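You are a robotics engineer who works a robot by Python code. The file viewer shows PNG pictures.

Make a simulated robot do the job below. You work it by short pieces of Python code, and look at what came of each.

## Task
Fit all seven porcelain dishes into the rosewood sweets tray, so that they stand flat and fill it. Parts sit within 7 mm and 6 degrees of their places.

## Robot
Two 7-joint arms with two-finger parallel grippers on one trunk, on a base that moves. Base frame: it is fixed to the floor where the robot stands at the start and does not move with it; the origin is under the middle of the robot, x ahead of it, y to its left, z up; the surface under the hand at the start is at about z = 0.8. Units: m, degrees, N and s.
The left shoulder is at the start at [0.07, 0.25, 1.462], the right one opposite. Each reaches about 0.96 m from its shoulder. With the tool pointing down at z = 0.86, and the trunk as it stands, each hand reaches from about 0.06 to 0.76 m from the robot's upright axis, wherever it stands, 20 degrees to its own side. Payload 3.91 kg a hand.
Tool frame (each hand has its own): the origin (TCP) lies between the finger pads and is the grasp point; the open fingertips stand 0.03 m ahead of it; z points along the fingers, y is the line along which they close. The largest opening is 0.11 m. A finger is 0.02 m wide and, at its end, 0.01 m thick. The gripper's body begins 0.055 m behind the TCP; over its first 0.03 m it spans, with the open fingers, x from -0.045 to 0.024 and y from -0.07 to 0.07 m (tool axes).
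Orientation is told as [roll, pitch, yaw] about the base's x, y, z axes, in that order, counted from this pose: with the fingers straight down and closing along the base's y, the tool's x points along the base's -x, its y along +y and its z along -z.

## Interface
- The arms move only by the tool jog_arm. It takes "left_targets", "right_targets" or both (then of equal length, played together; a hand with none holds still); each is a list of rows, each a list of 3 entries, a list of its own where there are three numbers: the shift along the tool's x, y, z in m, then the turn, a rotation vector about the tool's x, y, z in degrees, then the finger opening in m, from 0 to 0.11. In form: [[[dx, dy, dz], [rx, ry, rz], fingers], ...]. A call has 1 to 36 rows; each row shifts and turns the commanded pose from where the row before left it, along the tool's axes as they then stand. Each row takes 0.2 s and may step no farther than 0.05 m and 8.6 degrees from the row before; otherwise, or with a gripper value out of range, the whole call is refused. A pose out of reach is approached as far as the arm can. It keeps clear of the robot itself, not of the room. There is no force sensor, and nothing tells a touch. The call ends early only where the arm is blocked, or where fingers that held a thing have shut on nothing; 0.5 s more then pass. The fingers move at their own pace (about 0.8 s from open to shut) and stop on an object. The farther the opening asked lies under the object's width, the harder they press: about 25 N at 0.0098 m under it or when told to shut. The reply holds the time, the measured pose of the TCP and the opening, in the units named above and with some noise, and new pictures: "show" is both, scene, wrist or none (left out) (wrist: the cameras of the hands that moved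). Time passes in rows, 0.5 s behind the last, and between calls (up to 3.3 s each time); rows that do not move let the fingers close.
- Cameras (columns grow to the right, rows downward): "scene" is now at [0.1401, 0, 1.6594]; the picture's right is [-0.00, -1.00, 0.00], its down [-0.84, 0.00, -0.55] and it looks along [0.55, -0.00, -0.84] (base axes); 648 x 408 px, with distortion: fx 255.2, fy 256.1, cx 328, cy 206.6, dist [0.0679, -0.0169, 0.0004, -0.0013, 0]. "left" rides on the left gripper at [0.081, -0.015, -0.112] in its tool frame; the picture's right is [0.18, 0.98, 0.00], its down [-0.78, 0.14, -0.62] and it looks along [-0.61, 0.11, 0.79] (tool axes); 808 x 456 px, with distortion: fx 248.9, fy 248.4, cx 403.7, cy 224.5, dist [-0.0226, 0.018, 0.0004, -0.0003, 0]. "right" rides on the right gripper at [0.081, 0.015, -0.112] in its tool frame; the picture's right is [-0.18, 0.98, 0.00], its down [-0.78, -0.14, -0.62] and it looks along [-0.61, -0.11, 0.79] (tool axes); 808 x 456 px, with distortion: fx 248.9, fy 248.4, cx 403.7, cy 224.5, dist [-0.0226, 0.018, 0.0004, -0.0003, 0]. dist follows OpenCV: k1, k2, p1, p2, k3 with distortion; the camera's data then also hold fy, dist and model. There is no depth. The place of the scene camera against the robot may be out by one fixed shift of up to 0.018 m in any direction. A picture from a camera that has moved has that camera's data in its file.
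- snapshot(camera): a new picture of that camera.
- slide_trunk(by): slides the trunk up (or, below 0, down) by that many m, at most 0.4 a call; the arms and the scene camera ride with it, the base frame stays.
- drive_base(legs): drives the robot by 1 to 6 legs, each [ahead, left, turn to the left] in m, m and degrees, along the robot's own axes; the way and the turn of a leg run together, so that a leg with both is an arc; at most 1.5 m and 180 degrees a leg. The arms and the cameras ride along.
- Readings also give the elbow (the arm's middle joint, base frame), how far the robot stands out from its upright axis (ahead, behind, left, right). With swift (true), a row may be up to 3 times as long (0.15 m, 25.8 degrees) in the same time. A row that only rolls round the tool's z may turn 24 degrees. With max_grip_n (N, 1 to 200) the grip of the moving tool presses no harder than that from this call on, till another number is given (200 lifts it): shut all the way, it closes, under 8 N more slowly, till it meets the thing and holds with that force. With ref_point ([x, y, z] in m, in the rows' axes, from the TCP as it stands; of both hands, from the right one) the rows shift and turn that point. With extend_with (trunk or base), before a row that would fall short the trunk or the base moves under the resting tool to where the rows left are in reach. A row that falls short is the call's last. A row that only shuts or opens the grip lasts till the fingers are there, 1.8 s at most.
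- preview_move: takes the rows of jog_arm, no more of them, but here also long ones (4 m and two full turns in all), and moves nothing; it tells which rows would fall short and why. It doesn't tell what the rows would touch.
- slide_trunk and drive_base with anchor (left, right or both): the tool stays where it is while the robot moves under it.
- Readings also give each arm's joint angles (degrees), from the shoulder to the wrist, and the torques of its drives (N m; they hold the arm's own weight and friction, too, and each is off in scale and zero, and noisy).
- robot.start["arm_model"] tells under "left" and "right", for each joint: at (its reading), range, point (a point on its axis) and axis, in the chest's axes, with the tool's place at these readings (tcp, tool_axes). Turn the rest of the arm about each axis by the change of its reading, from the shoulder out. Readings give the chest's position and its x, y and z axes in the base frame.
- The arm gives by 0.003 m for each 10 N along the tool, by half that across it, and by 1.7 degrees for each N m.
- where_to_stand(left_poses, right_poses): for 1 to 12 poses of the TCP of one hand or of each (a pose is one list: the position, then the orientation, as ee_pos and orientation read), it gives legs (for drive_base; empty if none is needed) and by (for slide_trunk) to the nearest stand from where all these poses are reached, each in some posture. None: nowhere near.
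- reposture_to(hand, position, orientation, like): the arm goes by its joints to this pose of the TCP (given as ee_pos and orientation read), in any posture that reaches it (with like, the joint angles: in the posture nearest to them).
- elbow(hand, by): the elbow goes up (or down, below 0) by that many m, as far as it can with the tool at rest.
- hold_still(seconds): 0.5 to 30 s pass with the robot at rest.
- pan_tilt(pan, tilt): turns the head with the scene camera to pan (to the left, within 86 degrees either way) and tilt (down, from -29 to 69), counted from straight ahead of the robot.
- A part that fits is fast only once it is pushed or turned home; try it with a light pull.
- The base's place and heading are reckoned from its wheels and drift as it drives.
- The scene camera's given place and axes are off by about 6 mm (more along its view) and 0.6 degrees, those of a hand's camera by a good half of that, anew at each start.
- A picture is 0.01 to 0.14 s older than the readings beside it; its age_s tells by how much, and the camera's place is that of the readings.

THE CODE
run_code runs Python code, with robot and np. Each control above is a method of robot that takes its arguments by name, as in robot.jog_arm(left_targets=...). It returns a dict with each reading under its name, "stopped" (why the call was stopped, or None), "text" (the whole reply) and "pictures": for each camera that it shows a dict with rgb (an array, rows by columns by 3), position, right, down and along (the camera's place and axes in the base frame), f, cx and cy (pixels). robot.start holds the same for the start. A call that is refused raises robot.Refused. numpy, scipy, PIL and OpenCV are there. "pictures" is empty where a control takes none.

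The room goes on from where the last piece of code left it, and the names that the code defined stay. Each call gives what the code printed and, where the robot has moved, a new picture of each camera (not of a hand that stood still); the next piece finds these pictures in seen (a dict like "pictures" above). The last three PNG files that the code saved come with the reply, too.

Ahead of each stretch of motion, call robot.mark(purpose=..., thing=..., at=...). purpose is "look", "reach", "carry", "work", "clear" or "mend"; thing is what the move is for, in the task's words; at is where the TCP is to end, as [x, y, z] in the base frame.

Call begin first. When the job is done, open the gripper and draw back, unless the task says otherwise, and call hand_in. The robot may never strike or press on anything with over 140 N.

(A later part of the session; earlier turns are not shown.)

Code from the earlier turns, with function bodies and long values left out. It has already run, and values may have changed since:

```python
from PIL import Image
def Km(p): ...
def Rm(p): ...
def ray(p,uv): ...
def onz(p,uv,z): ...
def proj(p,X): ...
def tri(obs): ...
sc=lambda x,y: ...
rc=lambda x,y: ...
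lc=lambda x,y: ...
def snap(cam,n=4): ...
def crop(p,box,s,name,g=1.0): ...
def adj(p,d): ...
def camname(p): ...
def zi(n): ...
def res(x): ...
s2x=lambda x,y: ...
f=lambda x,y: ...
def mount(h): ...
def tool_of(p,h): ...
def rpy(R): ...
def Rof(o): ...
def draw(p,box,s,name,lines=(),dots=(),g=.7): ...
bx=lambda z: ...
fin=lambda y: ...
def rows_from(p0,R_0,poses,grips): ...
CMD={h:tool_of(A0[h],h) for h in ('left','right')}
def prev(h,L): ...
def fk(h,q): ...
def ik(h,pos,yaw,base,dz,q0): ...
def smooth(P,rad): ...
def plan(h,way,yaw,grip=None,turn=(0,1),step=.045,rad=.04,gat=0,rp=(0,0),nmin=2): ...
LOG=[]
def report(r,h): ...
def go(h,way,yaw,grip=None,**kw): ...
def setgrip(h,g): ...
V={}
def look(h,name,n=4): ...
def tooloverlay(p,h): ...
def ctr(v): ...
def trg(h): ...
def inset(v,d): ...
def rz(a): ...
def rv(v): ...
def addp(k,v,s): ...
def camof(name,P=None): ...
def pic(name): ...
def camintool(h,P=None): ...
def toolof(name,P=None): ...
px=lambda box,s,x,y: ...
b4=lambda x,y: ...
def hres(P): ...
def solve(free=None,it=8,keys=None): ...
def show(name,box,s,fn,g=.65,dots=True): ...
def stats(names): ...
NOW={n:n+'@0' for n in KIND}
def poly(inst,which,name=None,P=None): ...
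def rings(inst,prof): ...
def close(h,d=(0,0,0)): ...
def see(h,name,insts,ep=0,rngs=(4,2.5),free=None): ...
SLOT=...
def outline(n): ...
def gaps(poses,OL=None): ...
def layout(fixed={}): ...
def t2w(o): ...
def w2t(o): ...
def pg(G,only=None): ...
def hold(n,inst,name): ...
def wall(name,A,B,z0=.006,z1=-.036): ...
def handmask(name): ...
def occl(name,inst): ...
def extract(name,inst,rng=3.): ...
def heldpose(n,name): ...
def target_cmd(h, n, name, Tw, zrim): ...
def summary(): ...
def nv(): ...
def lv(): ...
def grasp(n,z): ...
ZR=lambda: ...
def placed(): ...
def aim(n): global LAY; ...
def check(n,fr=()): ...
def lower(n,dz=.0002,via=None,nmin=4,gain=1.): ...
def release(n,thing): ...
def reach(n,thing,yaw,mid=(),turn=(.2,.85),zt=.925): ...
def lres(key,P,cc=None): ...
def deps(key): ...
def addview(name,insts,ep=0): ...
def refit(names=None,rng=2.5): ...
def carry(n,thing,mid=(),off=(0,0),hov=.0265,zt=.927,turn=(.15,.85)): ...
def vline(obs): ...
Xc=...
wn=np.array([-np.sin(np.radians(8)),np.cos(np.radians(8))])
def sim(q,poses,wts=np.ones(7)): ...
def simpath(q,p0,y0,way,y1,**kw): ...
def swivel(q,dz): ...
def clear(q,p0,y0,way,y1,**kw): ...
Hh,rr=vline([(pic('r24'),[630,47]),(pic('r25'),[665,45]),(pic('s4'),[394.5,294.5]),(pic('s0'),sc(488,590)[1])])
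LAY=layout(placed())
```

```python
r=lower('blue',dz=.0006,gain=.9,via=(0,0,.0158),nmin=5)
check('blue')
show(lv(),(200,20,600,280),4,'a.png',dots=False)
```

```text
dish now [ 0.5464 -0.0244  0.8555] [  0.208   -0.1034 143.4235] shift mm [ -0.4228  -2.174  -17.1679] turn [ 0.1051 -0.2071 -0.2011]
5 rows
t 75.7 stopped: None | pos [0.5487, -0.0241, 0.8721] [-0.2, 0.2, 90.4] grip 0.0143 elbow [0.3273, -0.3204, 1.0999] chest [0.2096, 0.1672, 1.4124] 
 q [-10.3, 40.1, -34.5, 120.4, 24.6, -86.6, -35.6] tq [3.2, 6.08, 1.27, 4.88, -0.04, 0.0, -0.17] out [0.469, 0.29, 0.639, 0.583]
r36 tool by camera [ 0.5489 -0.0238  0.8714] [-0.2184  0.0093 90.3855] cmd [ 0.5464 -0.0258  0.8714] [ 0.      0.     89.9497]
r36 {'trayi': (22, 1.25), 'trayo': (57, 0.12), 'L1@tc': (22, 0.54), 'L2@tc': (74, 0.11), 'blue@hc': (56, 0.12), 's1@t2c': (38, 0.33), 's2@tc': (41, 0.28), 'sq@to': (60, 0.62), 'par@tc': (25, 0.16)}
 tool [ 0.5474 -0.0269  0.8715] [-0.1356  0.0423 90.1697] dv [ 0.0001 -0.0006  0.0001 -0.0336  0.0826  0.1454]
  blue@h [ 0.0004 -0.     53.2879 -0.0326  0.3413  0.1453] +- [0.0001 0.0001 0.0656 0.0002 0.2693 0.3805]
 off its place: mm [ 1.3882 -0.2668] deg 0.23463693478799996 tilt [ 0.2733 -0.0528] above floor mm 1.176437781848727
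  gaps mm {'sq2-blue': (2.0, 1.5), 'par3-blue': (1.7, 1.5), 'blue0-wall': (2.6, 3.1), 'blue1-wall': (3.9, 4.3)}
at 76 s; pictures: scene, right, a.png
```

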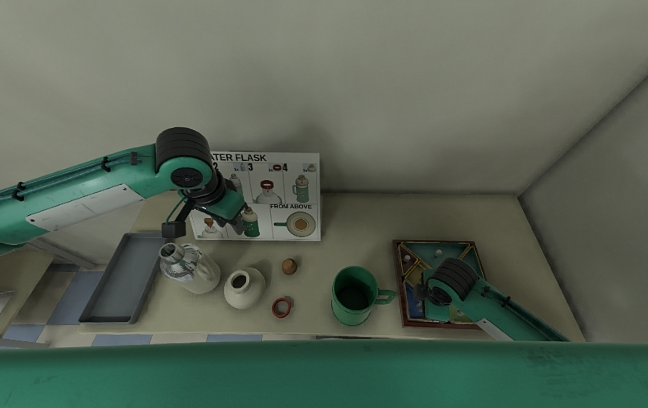

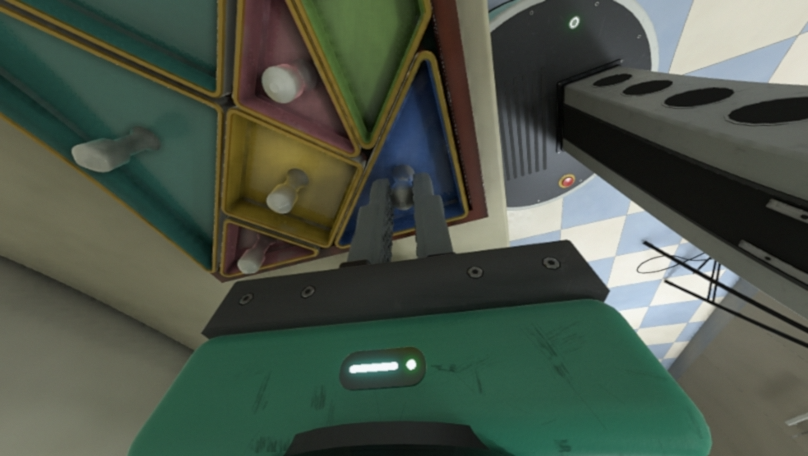

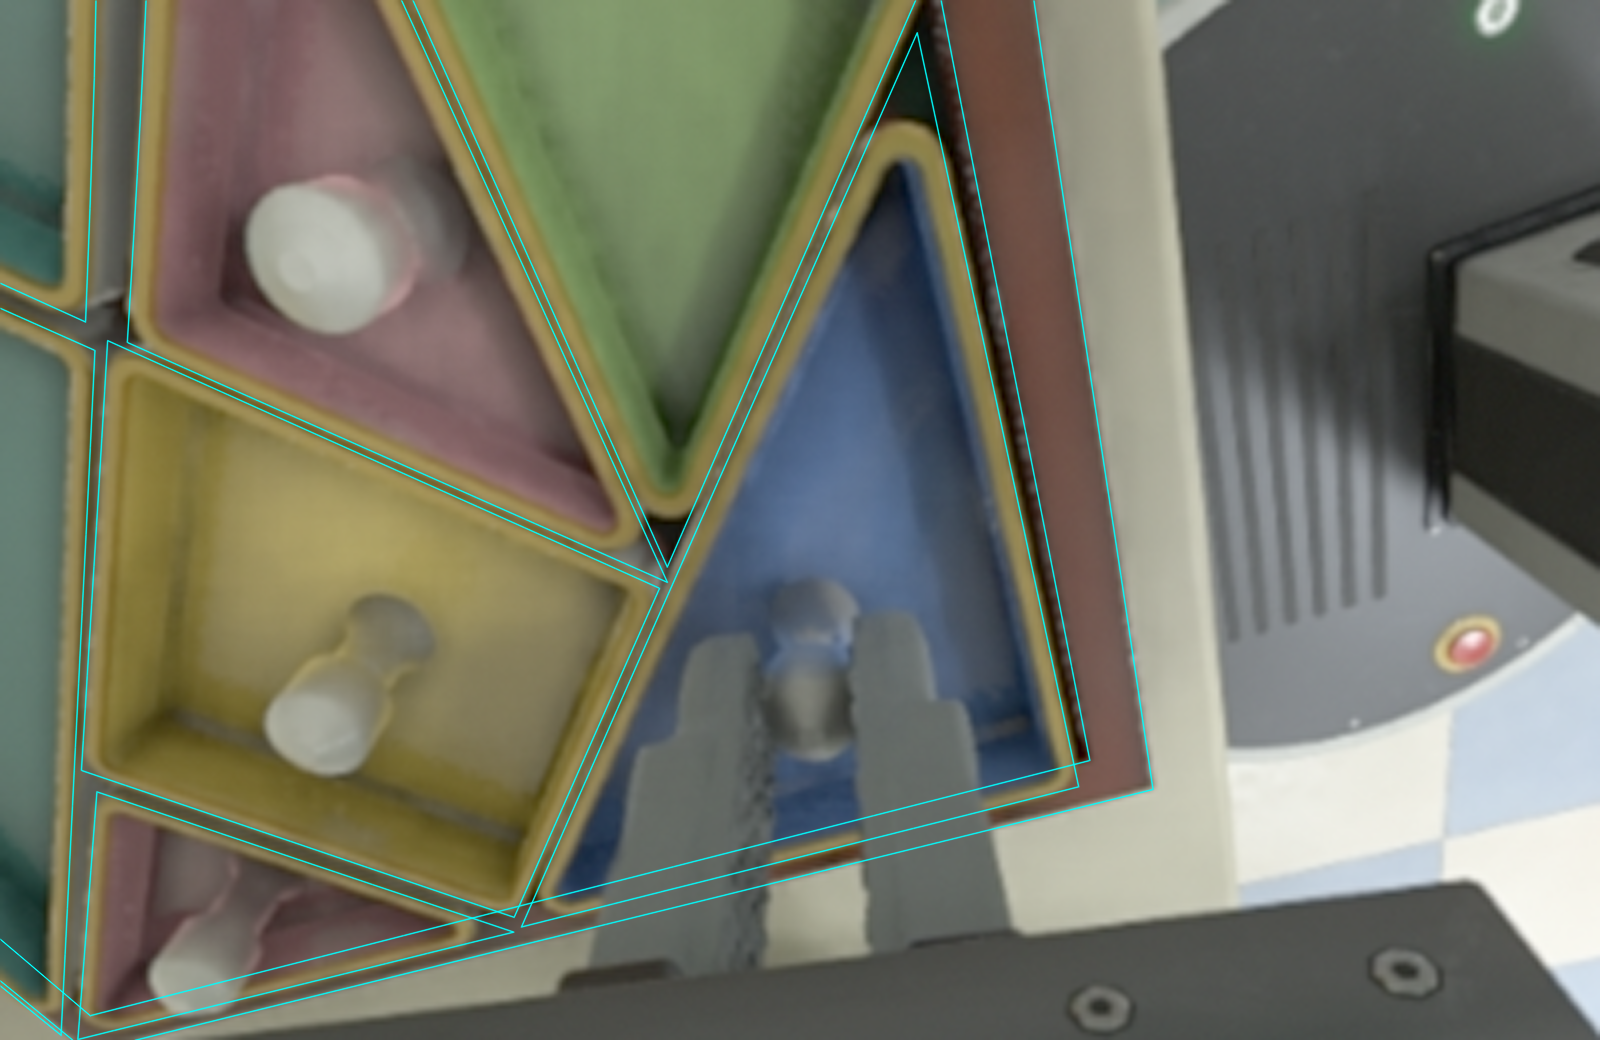

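```python
e=rpy(CMD['right'][1])
r=go('right',[CMD['right'][0]+[-.0002,0,-.001]],e[2],nmin=1)
release('blue','medium triangular porcelain dish')
p0=CMD['right'][0];way=[[p0[0],p0[1]-.002,.94],[.60,-.13,1.04]]
poses,_=plan('right',way,45,turn=(.25,1));q,E=sim(LOG[-1]['right_joint angles'],poses);dmin=((E[:,:2]-Xc)@wn).min();print(q.round(),E[-1],dmin)
if dmin>.125 and abs(q[5])<113:
    robot.mark(purpose='clear',thing='medium triangular porcelain dish',at=way[-1])
    r=go('right',way,45,turn=(.25,1))
    see('right',nv(),['tray']+list(NOW.values()),1)
    show(lv(),(200,0,620,260),3,'a.png',dots=False)
```

```text
2 rows
t 76.4 stopped: None | pos [0.5479, -0.0209, 0.8705] [-0.2, 0.2, 90.4] grip 0.0143 elbow [0.3245, -0.3202, 1.1016] chest [0.2094, 0.1672, 1.4125] 
 q [-10.3, 40.0, -34.6, 120.4, 24.5, -86.7, -35.5] tq [2.43, 6.83, 1.27, 4.49, 0.17, 0.09, -0.14] out [0.469, 0.29, 0.639, 0.583]
t 77.0 stopped: None | pos [0.5468, -0.0228, 0.8696] [-0.2, 0.2, 90.4] grip 0.0364 elbow [0.3249, -0.3212, 1.0974] chest [0.2096, 0.1673, 1.4124] 
 q [-10.3, 39.9, -34.7, 120.1, 24.4, -86.5, -35.6] tq [3.68, 6.58, 1.59, 5.28, -0.04, -0.13, -0.15] out [0.469, 0.29, 0.639, 0.582]
r37 tool by camera [ 0.5482 -0.0249  0.8691] [-0.0318  0.2318 90.464 ] cmd [ 0.5462 -0.0258  0.8704] [ 0.      0.     89.9497]
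r37 {'trayi': (23, 1.3), 'trayo': (53, 0.15), 'L1@tc': (21, 0.56), 'L2@tc': (73, 0.06), 'blue@tc': (41, 0.13), 's1@t2c': (38, 0.23), 's2@tc': (42, 0.23), 'sq@to': (46, 0.88), 'par@tc': (27, 0.17)}
 tool [ 0.547  -0.0258  0.8696] [-0.097   0.1058 90.1739] dv [-0.      0.0014  0.0003  0.1266 -0.0641  0.0713]
  blue@t [  0.5472  -0.0253 143.4138] +- [0.0002 0.0002 0.191 ]
  gaps mm {'L10-L2': (3.7, 3.3), 'L11-s1': (5.1, 4.8), 'L11-par': (2.3, 2.1), 'L12-wall': (0.7, 0.6), 'L20-s2': (3.5, 3.9), 'L20-sq': (1.2, 1.5), 'L22-wall': (1.9, 2.3), 'blue2-sq': (2.5, 2.9), 'blue2-par': (2.6, 2.7), 'blue0-wall': (1.4, 1.7), 'blue1-wall': (3.8, 4.2), 's11-sq': (1.0, 1.4), 's12-par': (1.0, 1.3), 's20-sq': (4.1, 4.0), 's22-wall': (1.5, 1.2), 'par0-wall': (2.0, 2.1)}
[ -14.   45.   -0.  134.   46. -108.   -4.] [ 0.318  -0.3559  1.1326] 0.12633744392144286
9 rows
t 79.2 stopped: None | pos [0.6007, -0.1276, 1.0396] [0.1, -0.2, 45.2] grip 0.0364 elbow [0.3427, -0.3954, 1.1806] chest [0.2098, 0.1667, 1.4124] 
 q [-13.6, 54.7, -6.1, 134.4, 50.7, -99.2, 3.7] tq [5.65, 11.23, 3.39, 3.13, -0.05, -0.04, -0.19] out [0.469, 0.29, 0.638, 0.664]
r38 tool by camera [ 0.6021 -0.1273  1.0393] [ 0.0422 -0.2065 45.2662] cmd [ 0.6  -0.13  1.04] [ 0.  0. 45.]
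r38 {'trayi': (28, 0.28), 'trayo': (158, 0.12), 'L1@tc': (93, 0.19), 'L2@tc': (49, 0.32), 'blue@tc': (50, 0.1), 's1@t2c': (14, 0.37), 's2@tc': (4, 0.35), 'sq@to': (23, 0.46), 'par@tc': (47, 0.17)}
 tool [ 0.5989 -0.1304  1.0394] [ 0.0535 -0.2322 44.8766] dv [-0.0014 -0.0002  0.      0.0262 -0.01   -0.0282]
at 79 s; pictures: scene, right, a.png
```

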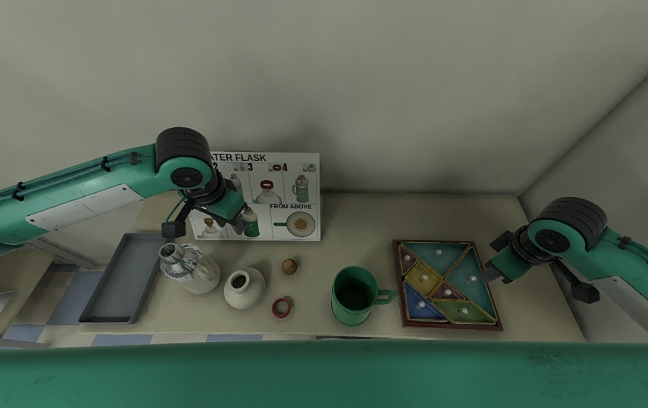

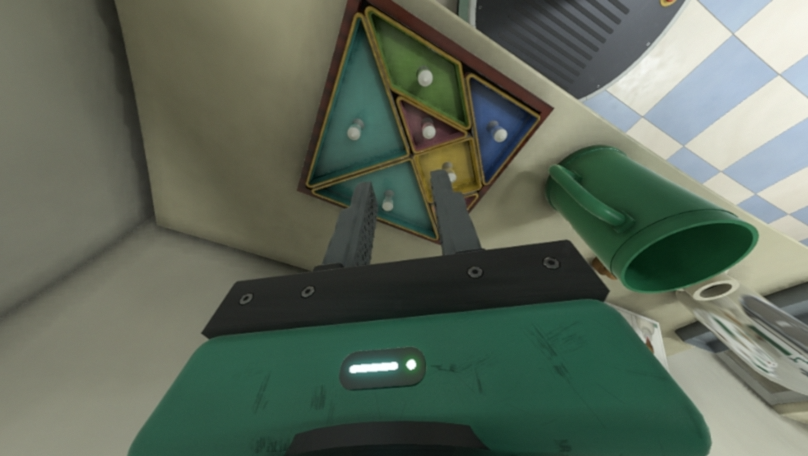

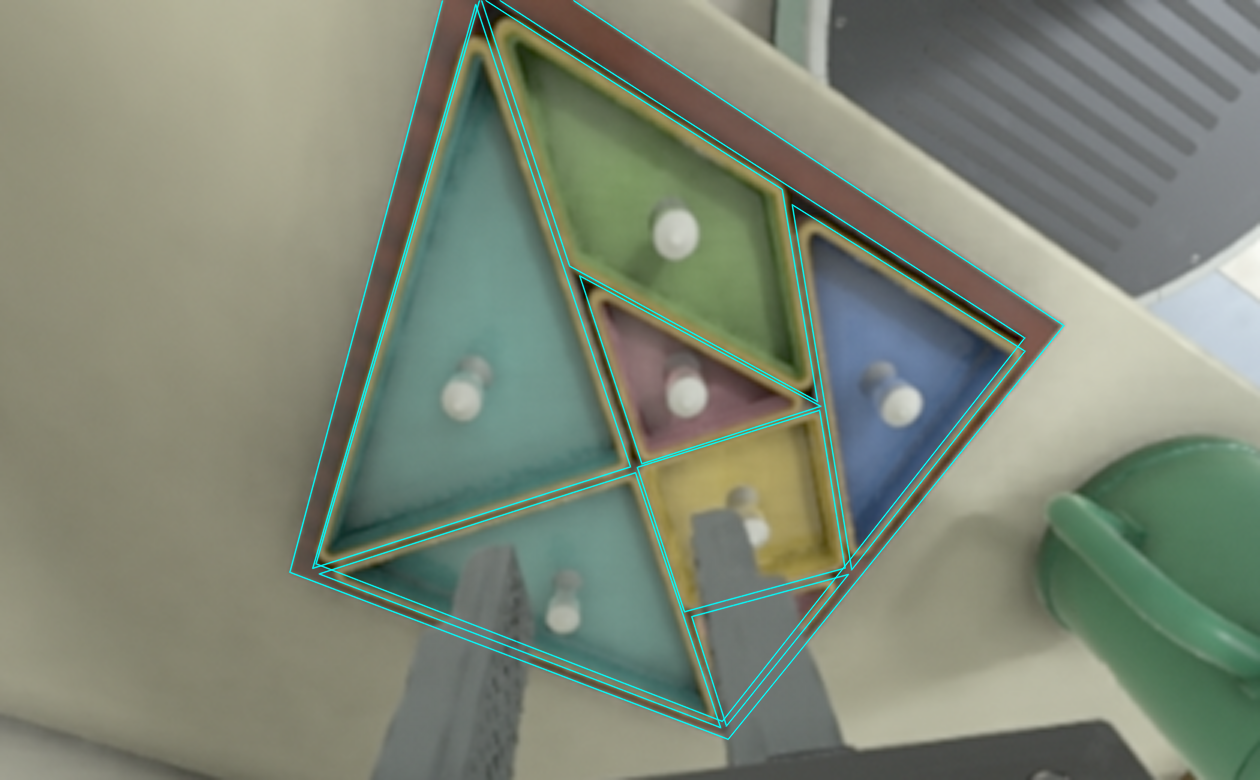

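```python
see('left','l11',['tray']+list(NOW.values()),1)
for n,o in placed().items():
    print(n,'off mm',np.round(np.linalg.norm(o[:2]-np.array(SLOT[n][:2])*.058)*1000,1),'deg',np.round((o[2]-SLOT[n][2]+180)%360-180,2))
Image.fromarray(np.vstack([V['l9']['rgb'][:330],V['l11']['rgb'][:330]])).resize((1212,990)).save('a.png')
V['s9']=snap('scene');addview('s9',['tray'],1)
a=np.linspace(0,2*np.pi,24,endpoint=False);circ=lambda x,y,z,r:(np.c_[x+r*np.cos(a),y+r*np.sin(a),a*0+z],(255,0,0))
draw(pic('s9'),(200,210,530,345),5,'b.png',[circ(.523,.164,.98,.054),circ(.6022,.3692,.8332,.012),circ(.5192,.4739,.8837,.02)])
```

```text
l11 tool by camera [0.5792 0.4598 1.1113] [  0.1956   0.0172 -14.7844] cmd [0.5827 0.4549 1.11  ] [  0.   0. -15.]
l11 {'trayo': (51, 0.08), 'L1@tc': (6, 0.11), 'L2@tc': (55, 0.17), 's1@t2c': (6, 0.46), 's2@tc': (40, 0.31), 'sq@to': (25, 0.71)}
 tool [0.5811 0.4573 1.1114] [  0.2087   0.0086 -15.1226] dv [-0.0001  0.0003  0.      0.0105 -0.0116  0.023 ]
L1 off mm 1.9 deg -0.03
L2 off mm 0.3 deg 0.1
blue off mm 1.8 deg 0.2
s1 off mm 1.5 deg 0.26
s2 off mm 1.4 deg -0.22
sq off mm 2.2 deg -0.12
par off mm 2.3 deg 0.09
at 79 s; pictures: a.png, b.png
```

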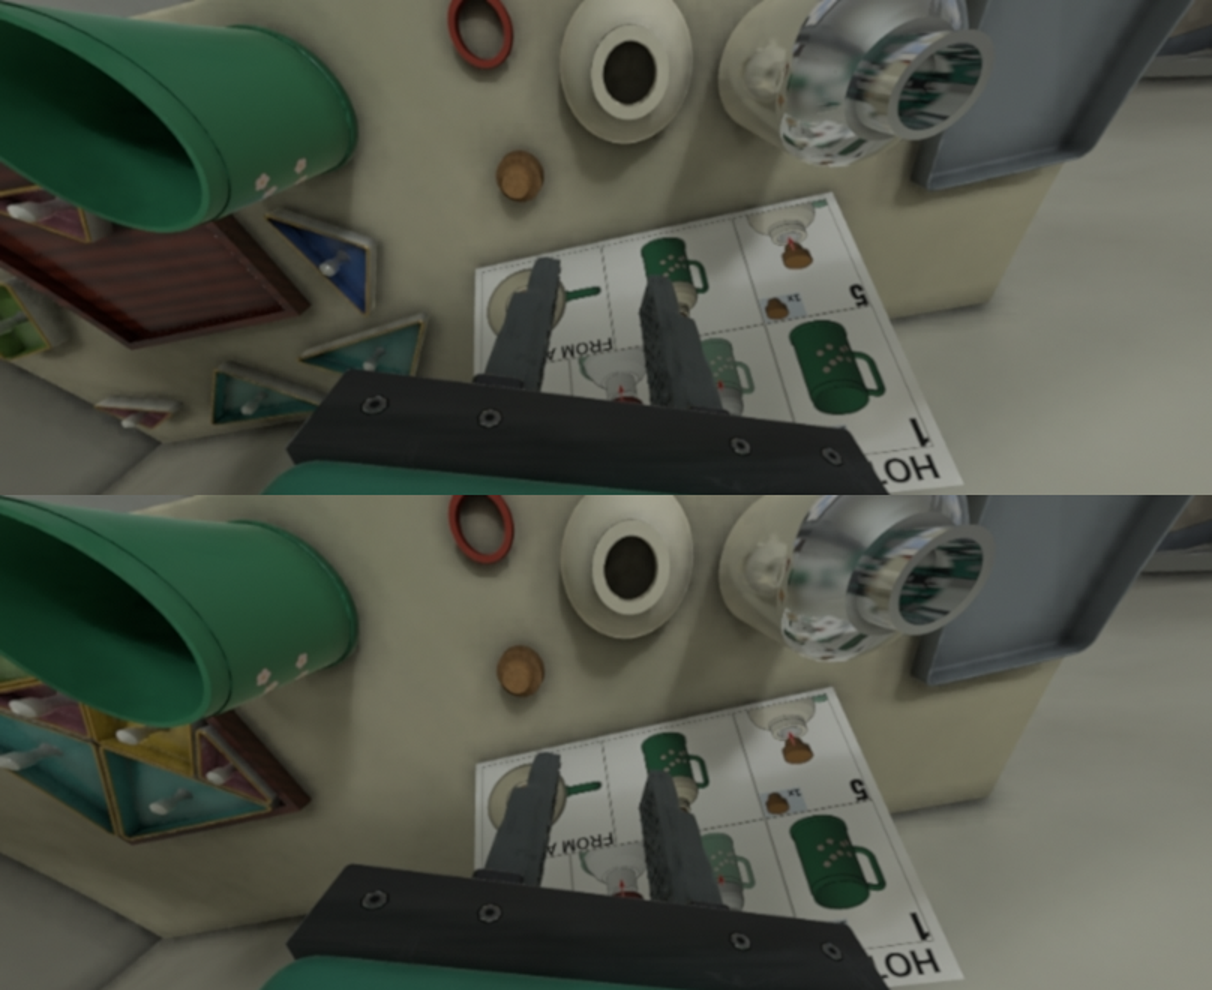

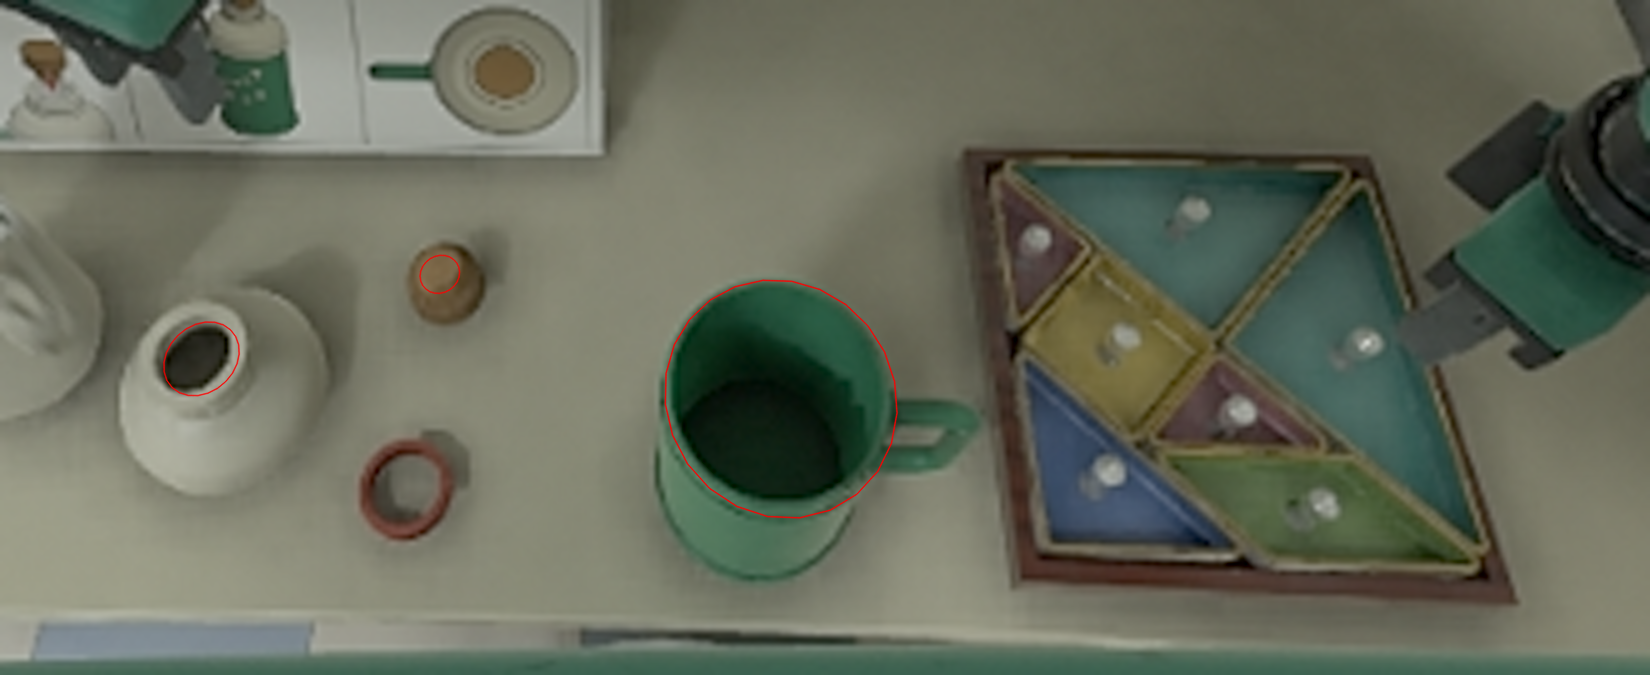

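Request:
hand_in()

```text
Handed in.
```

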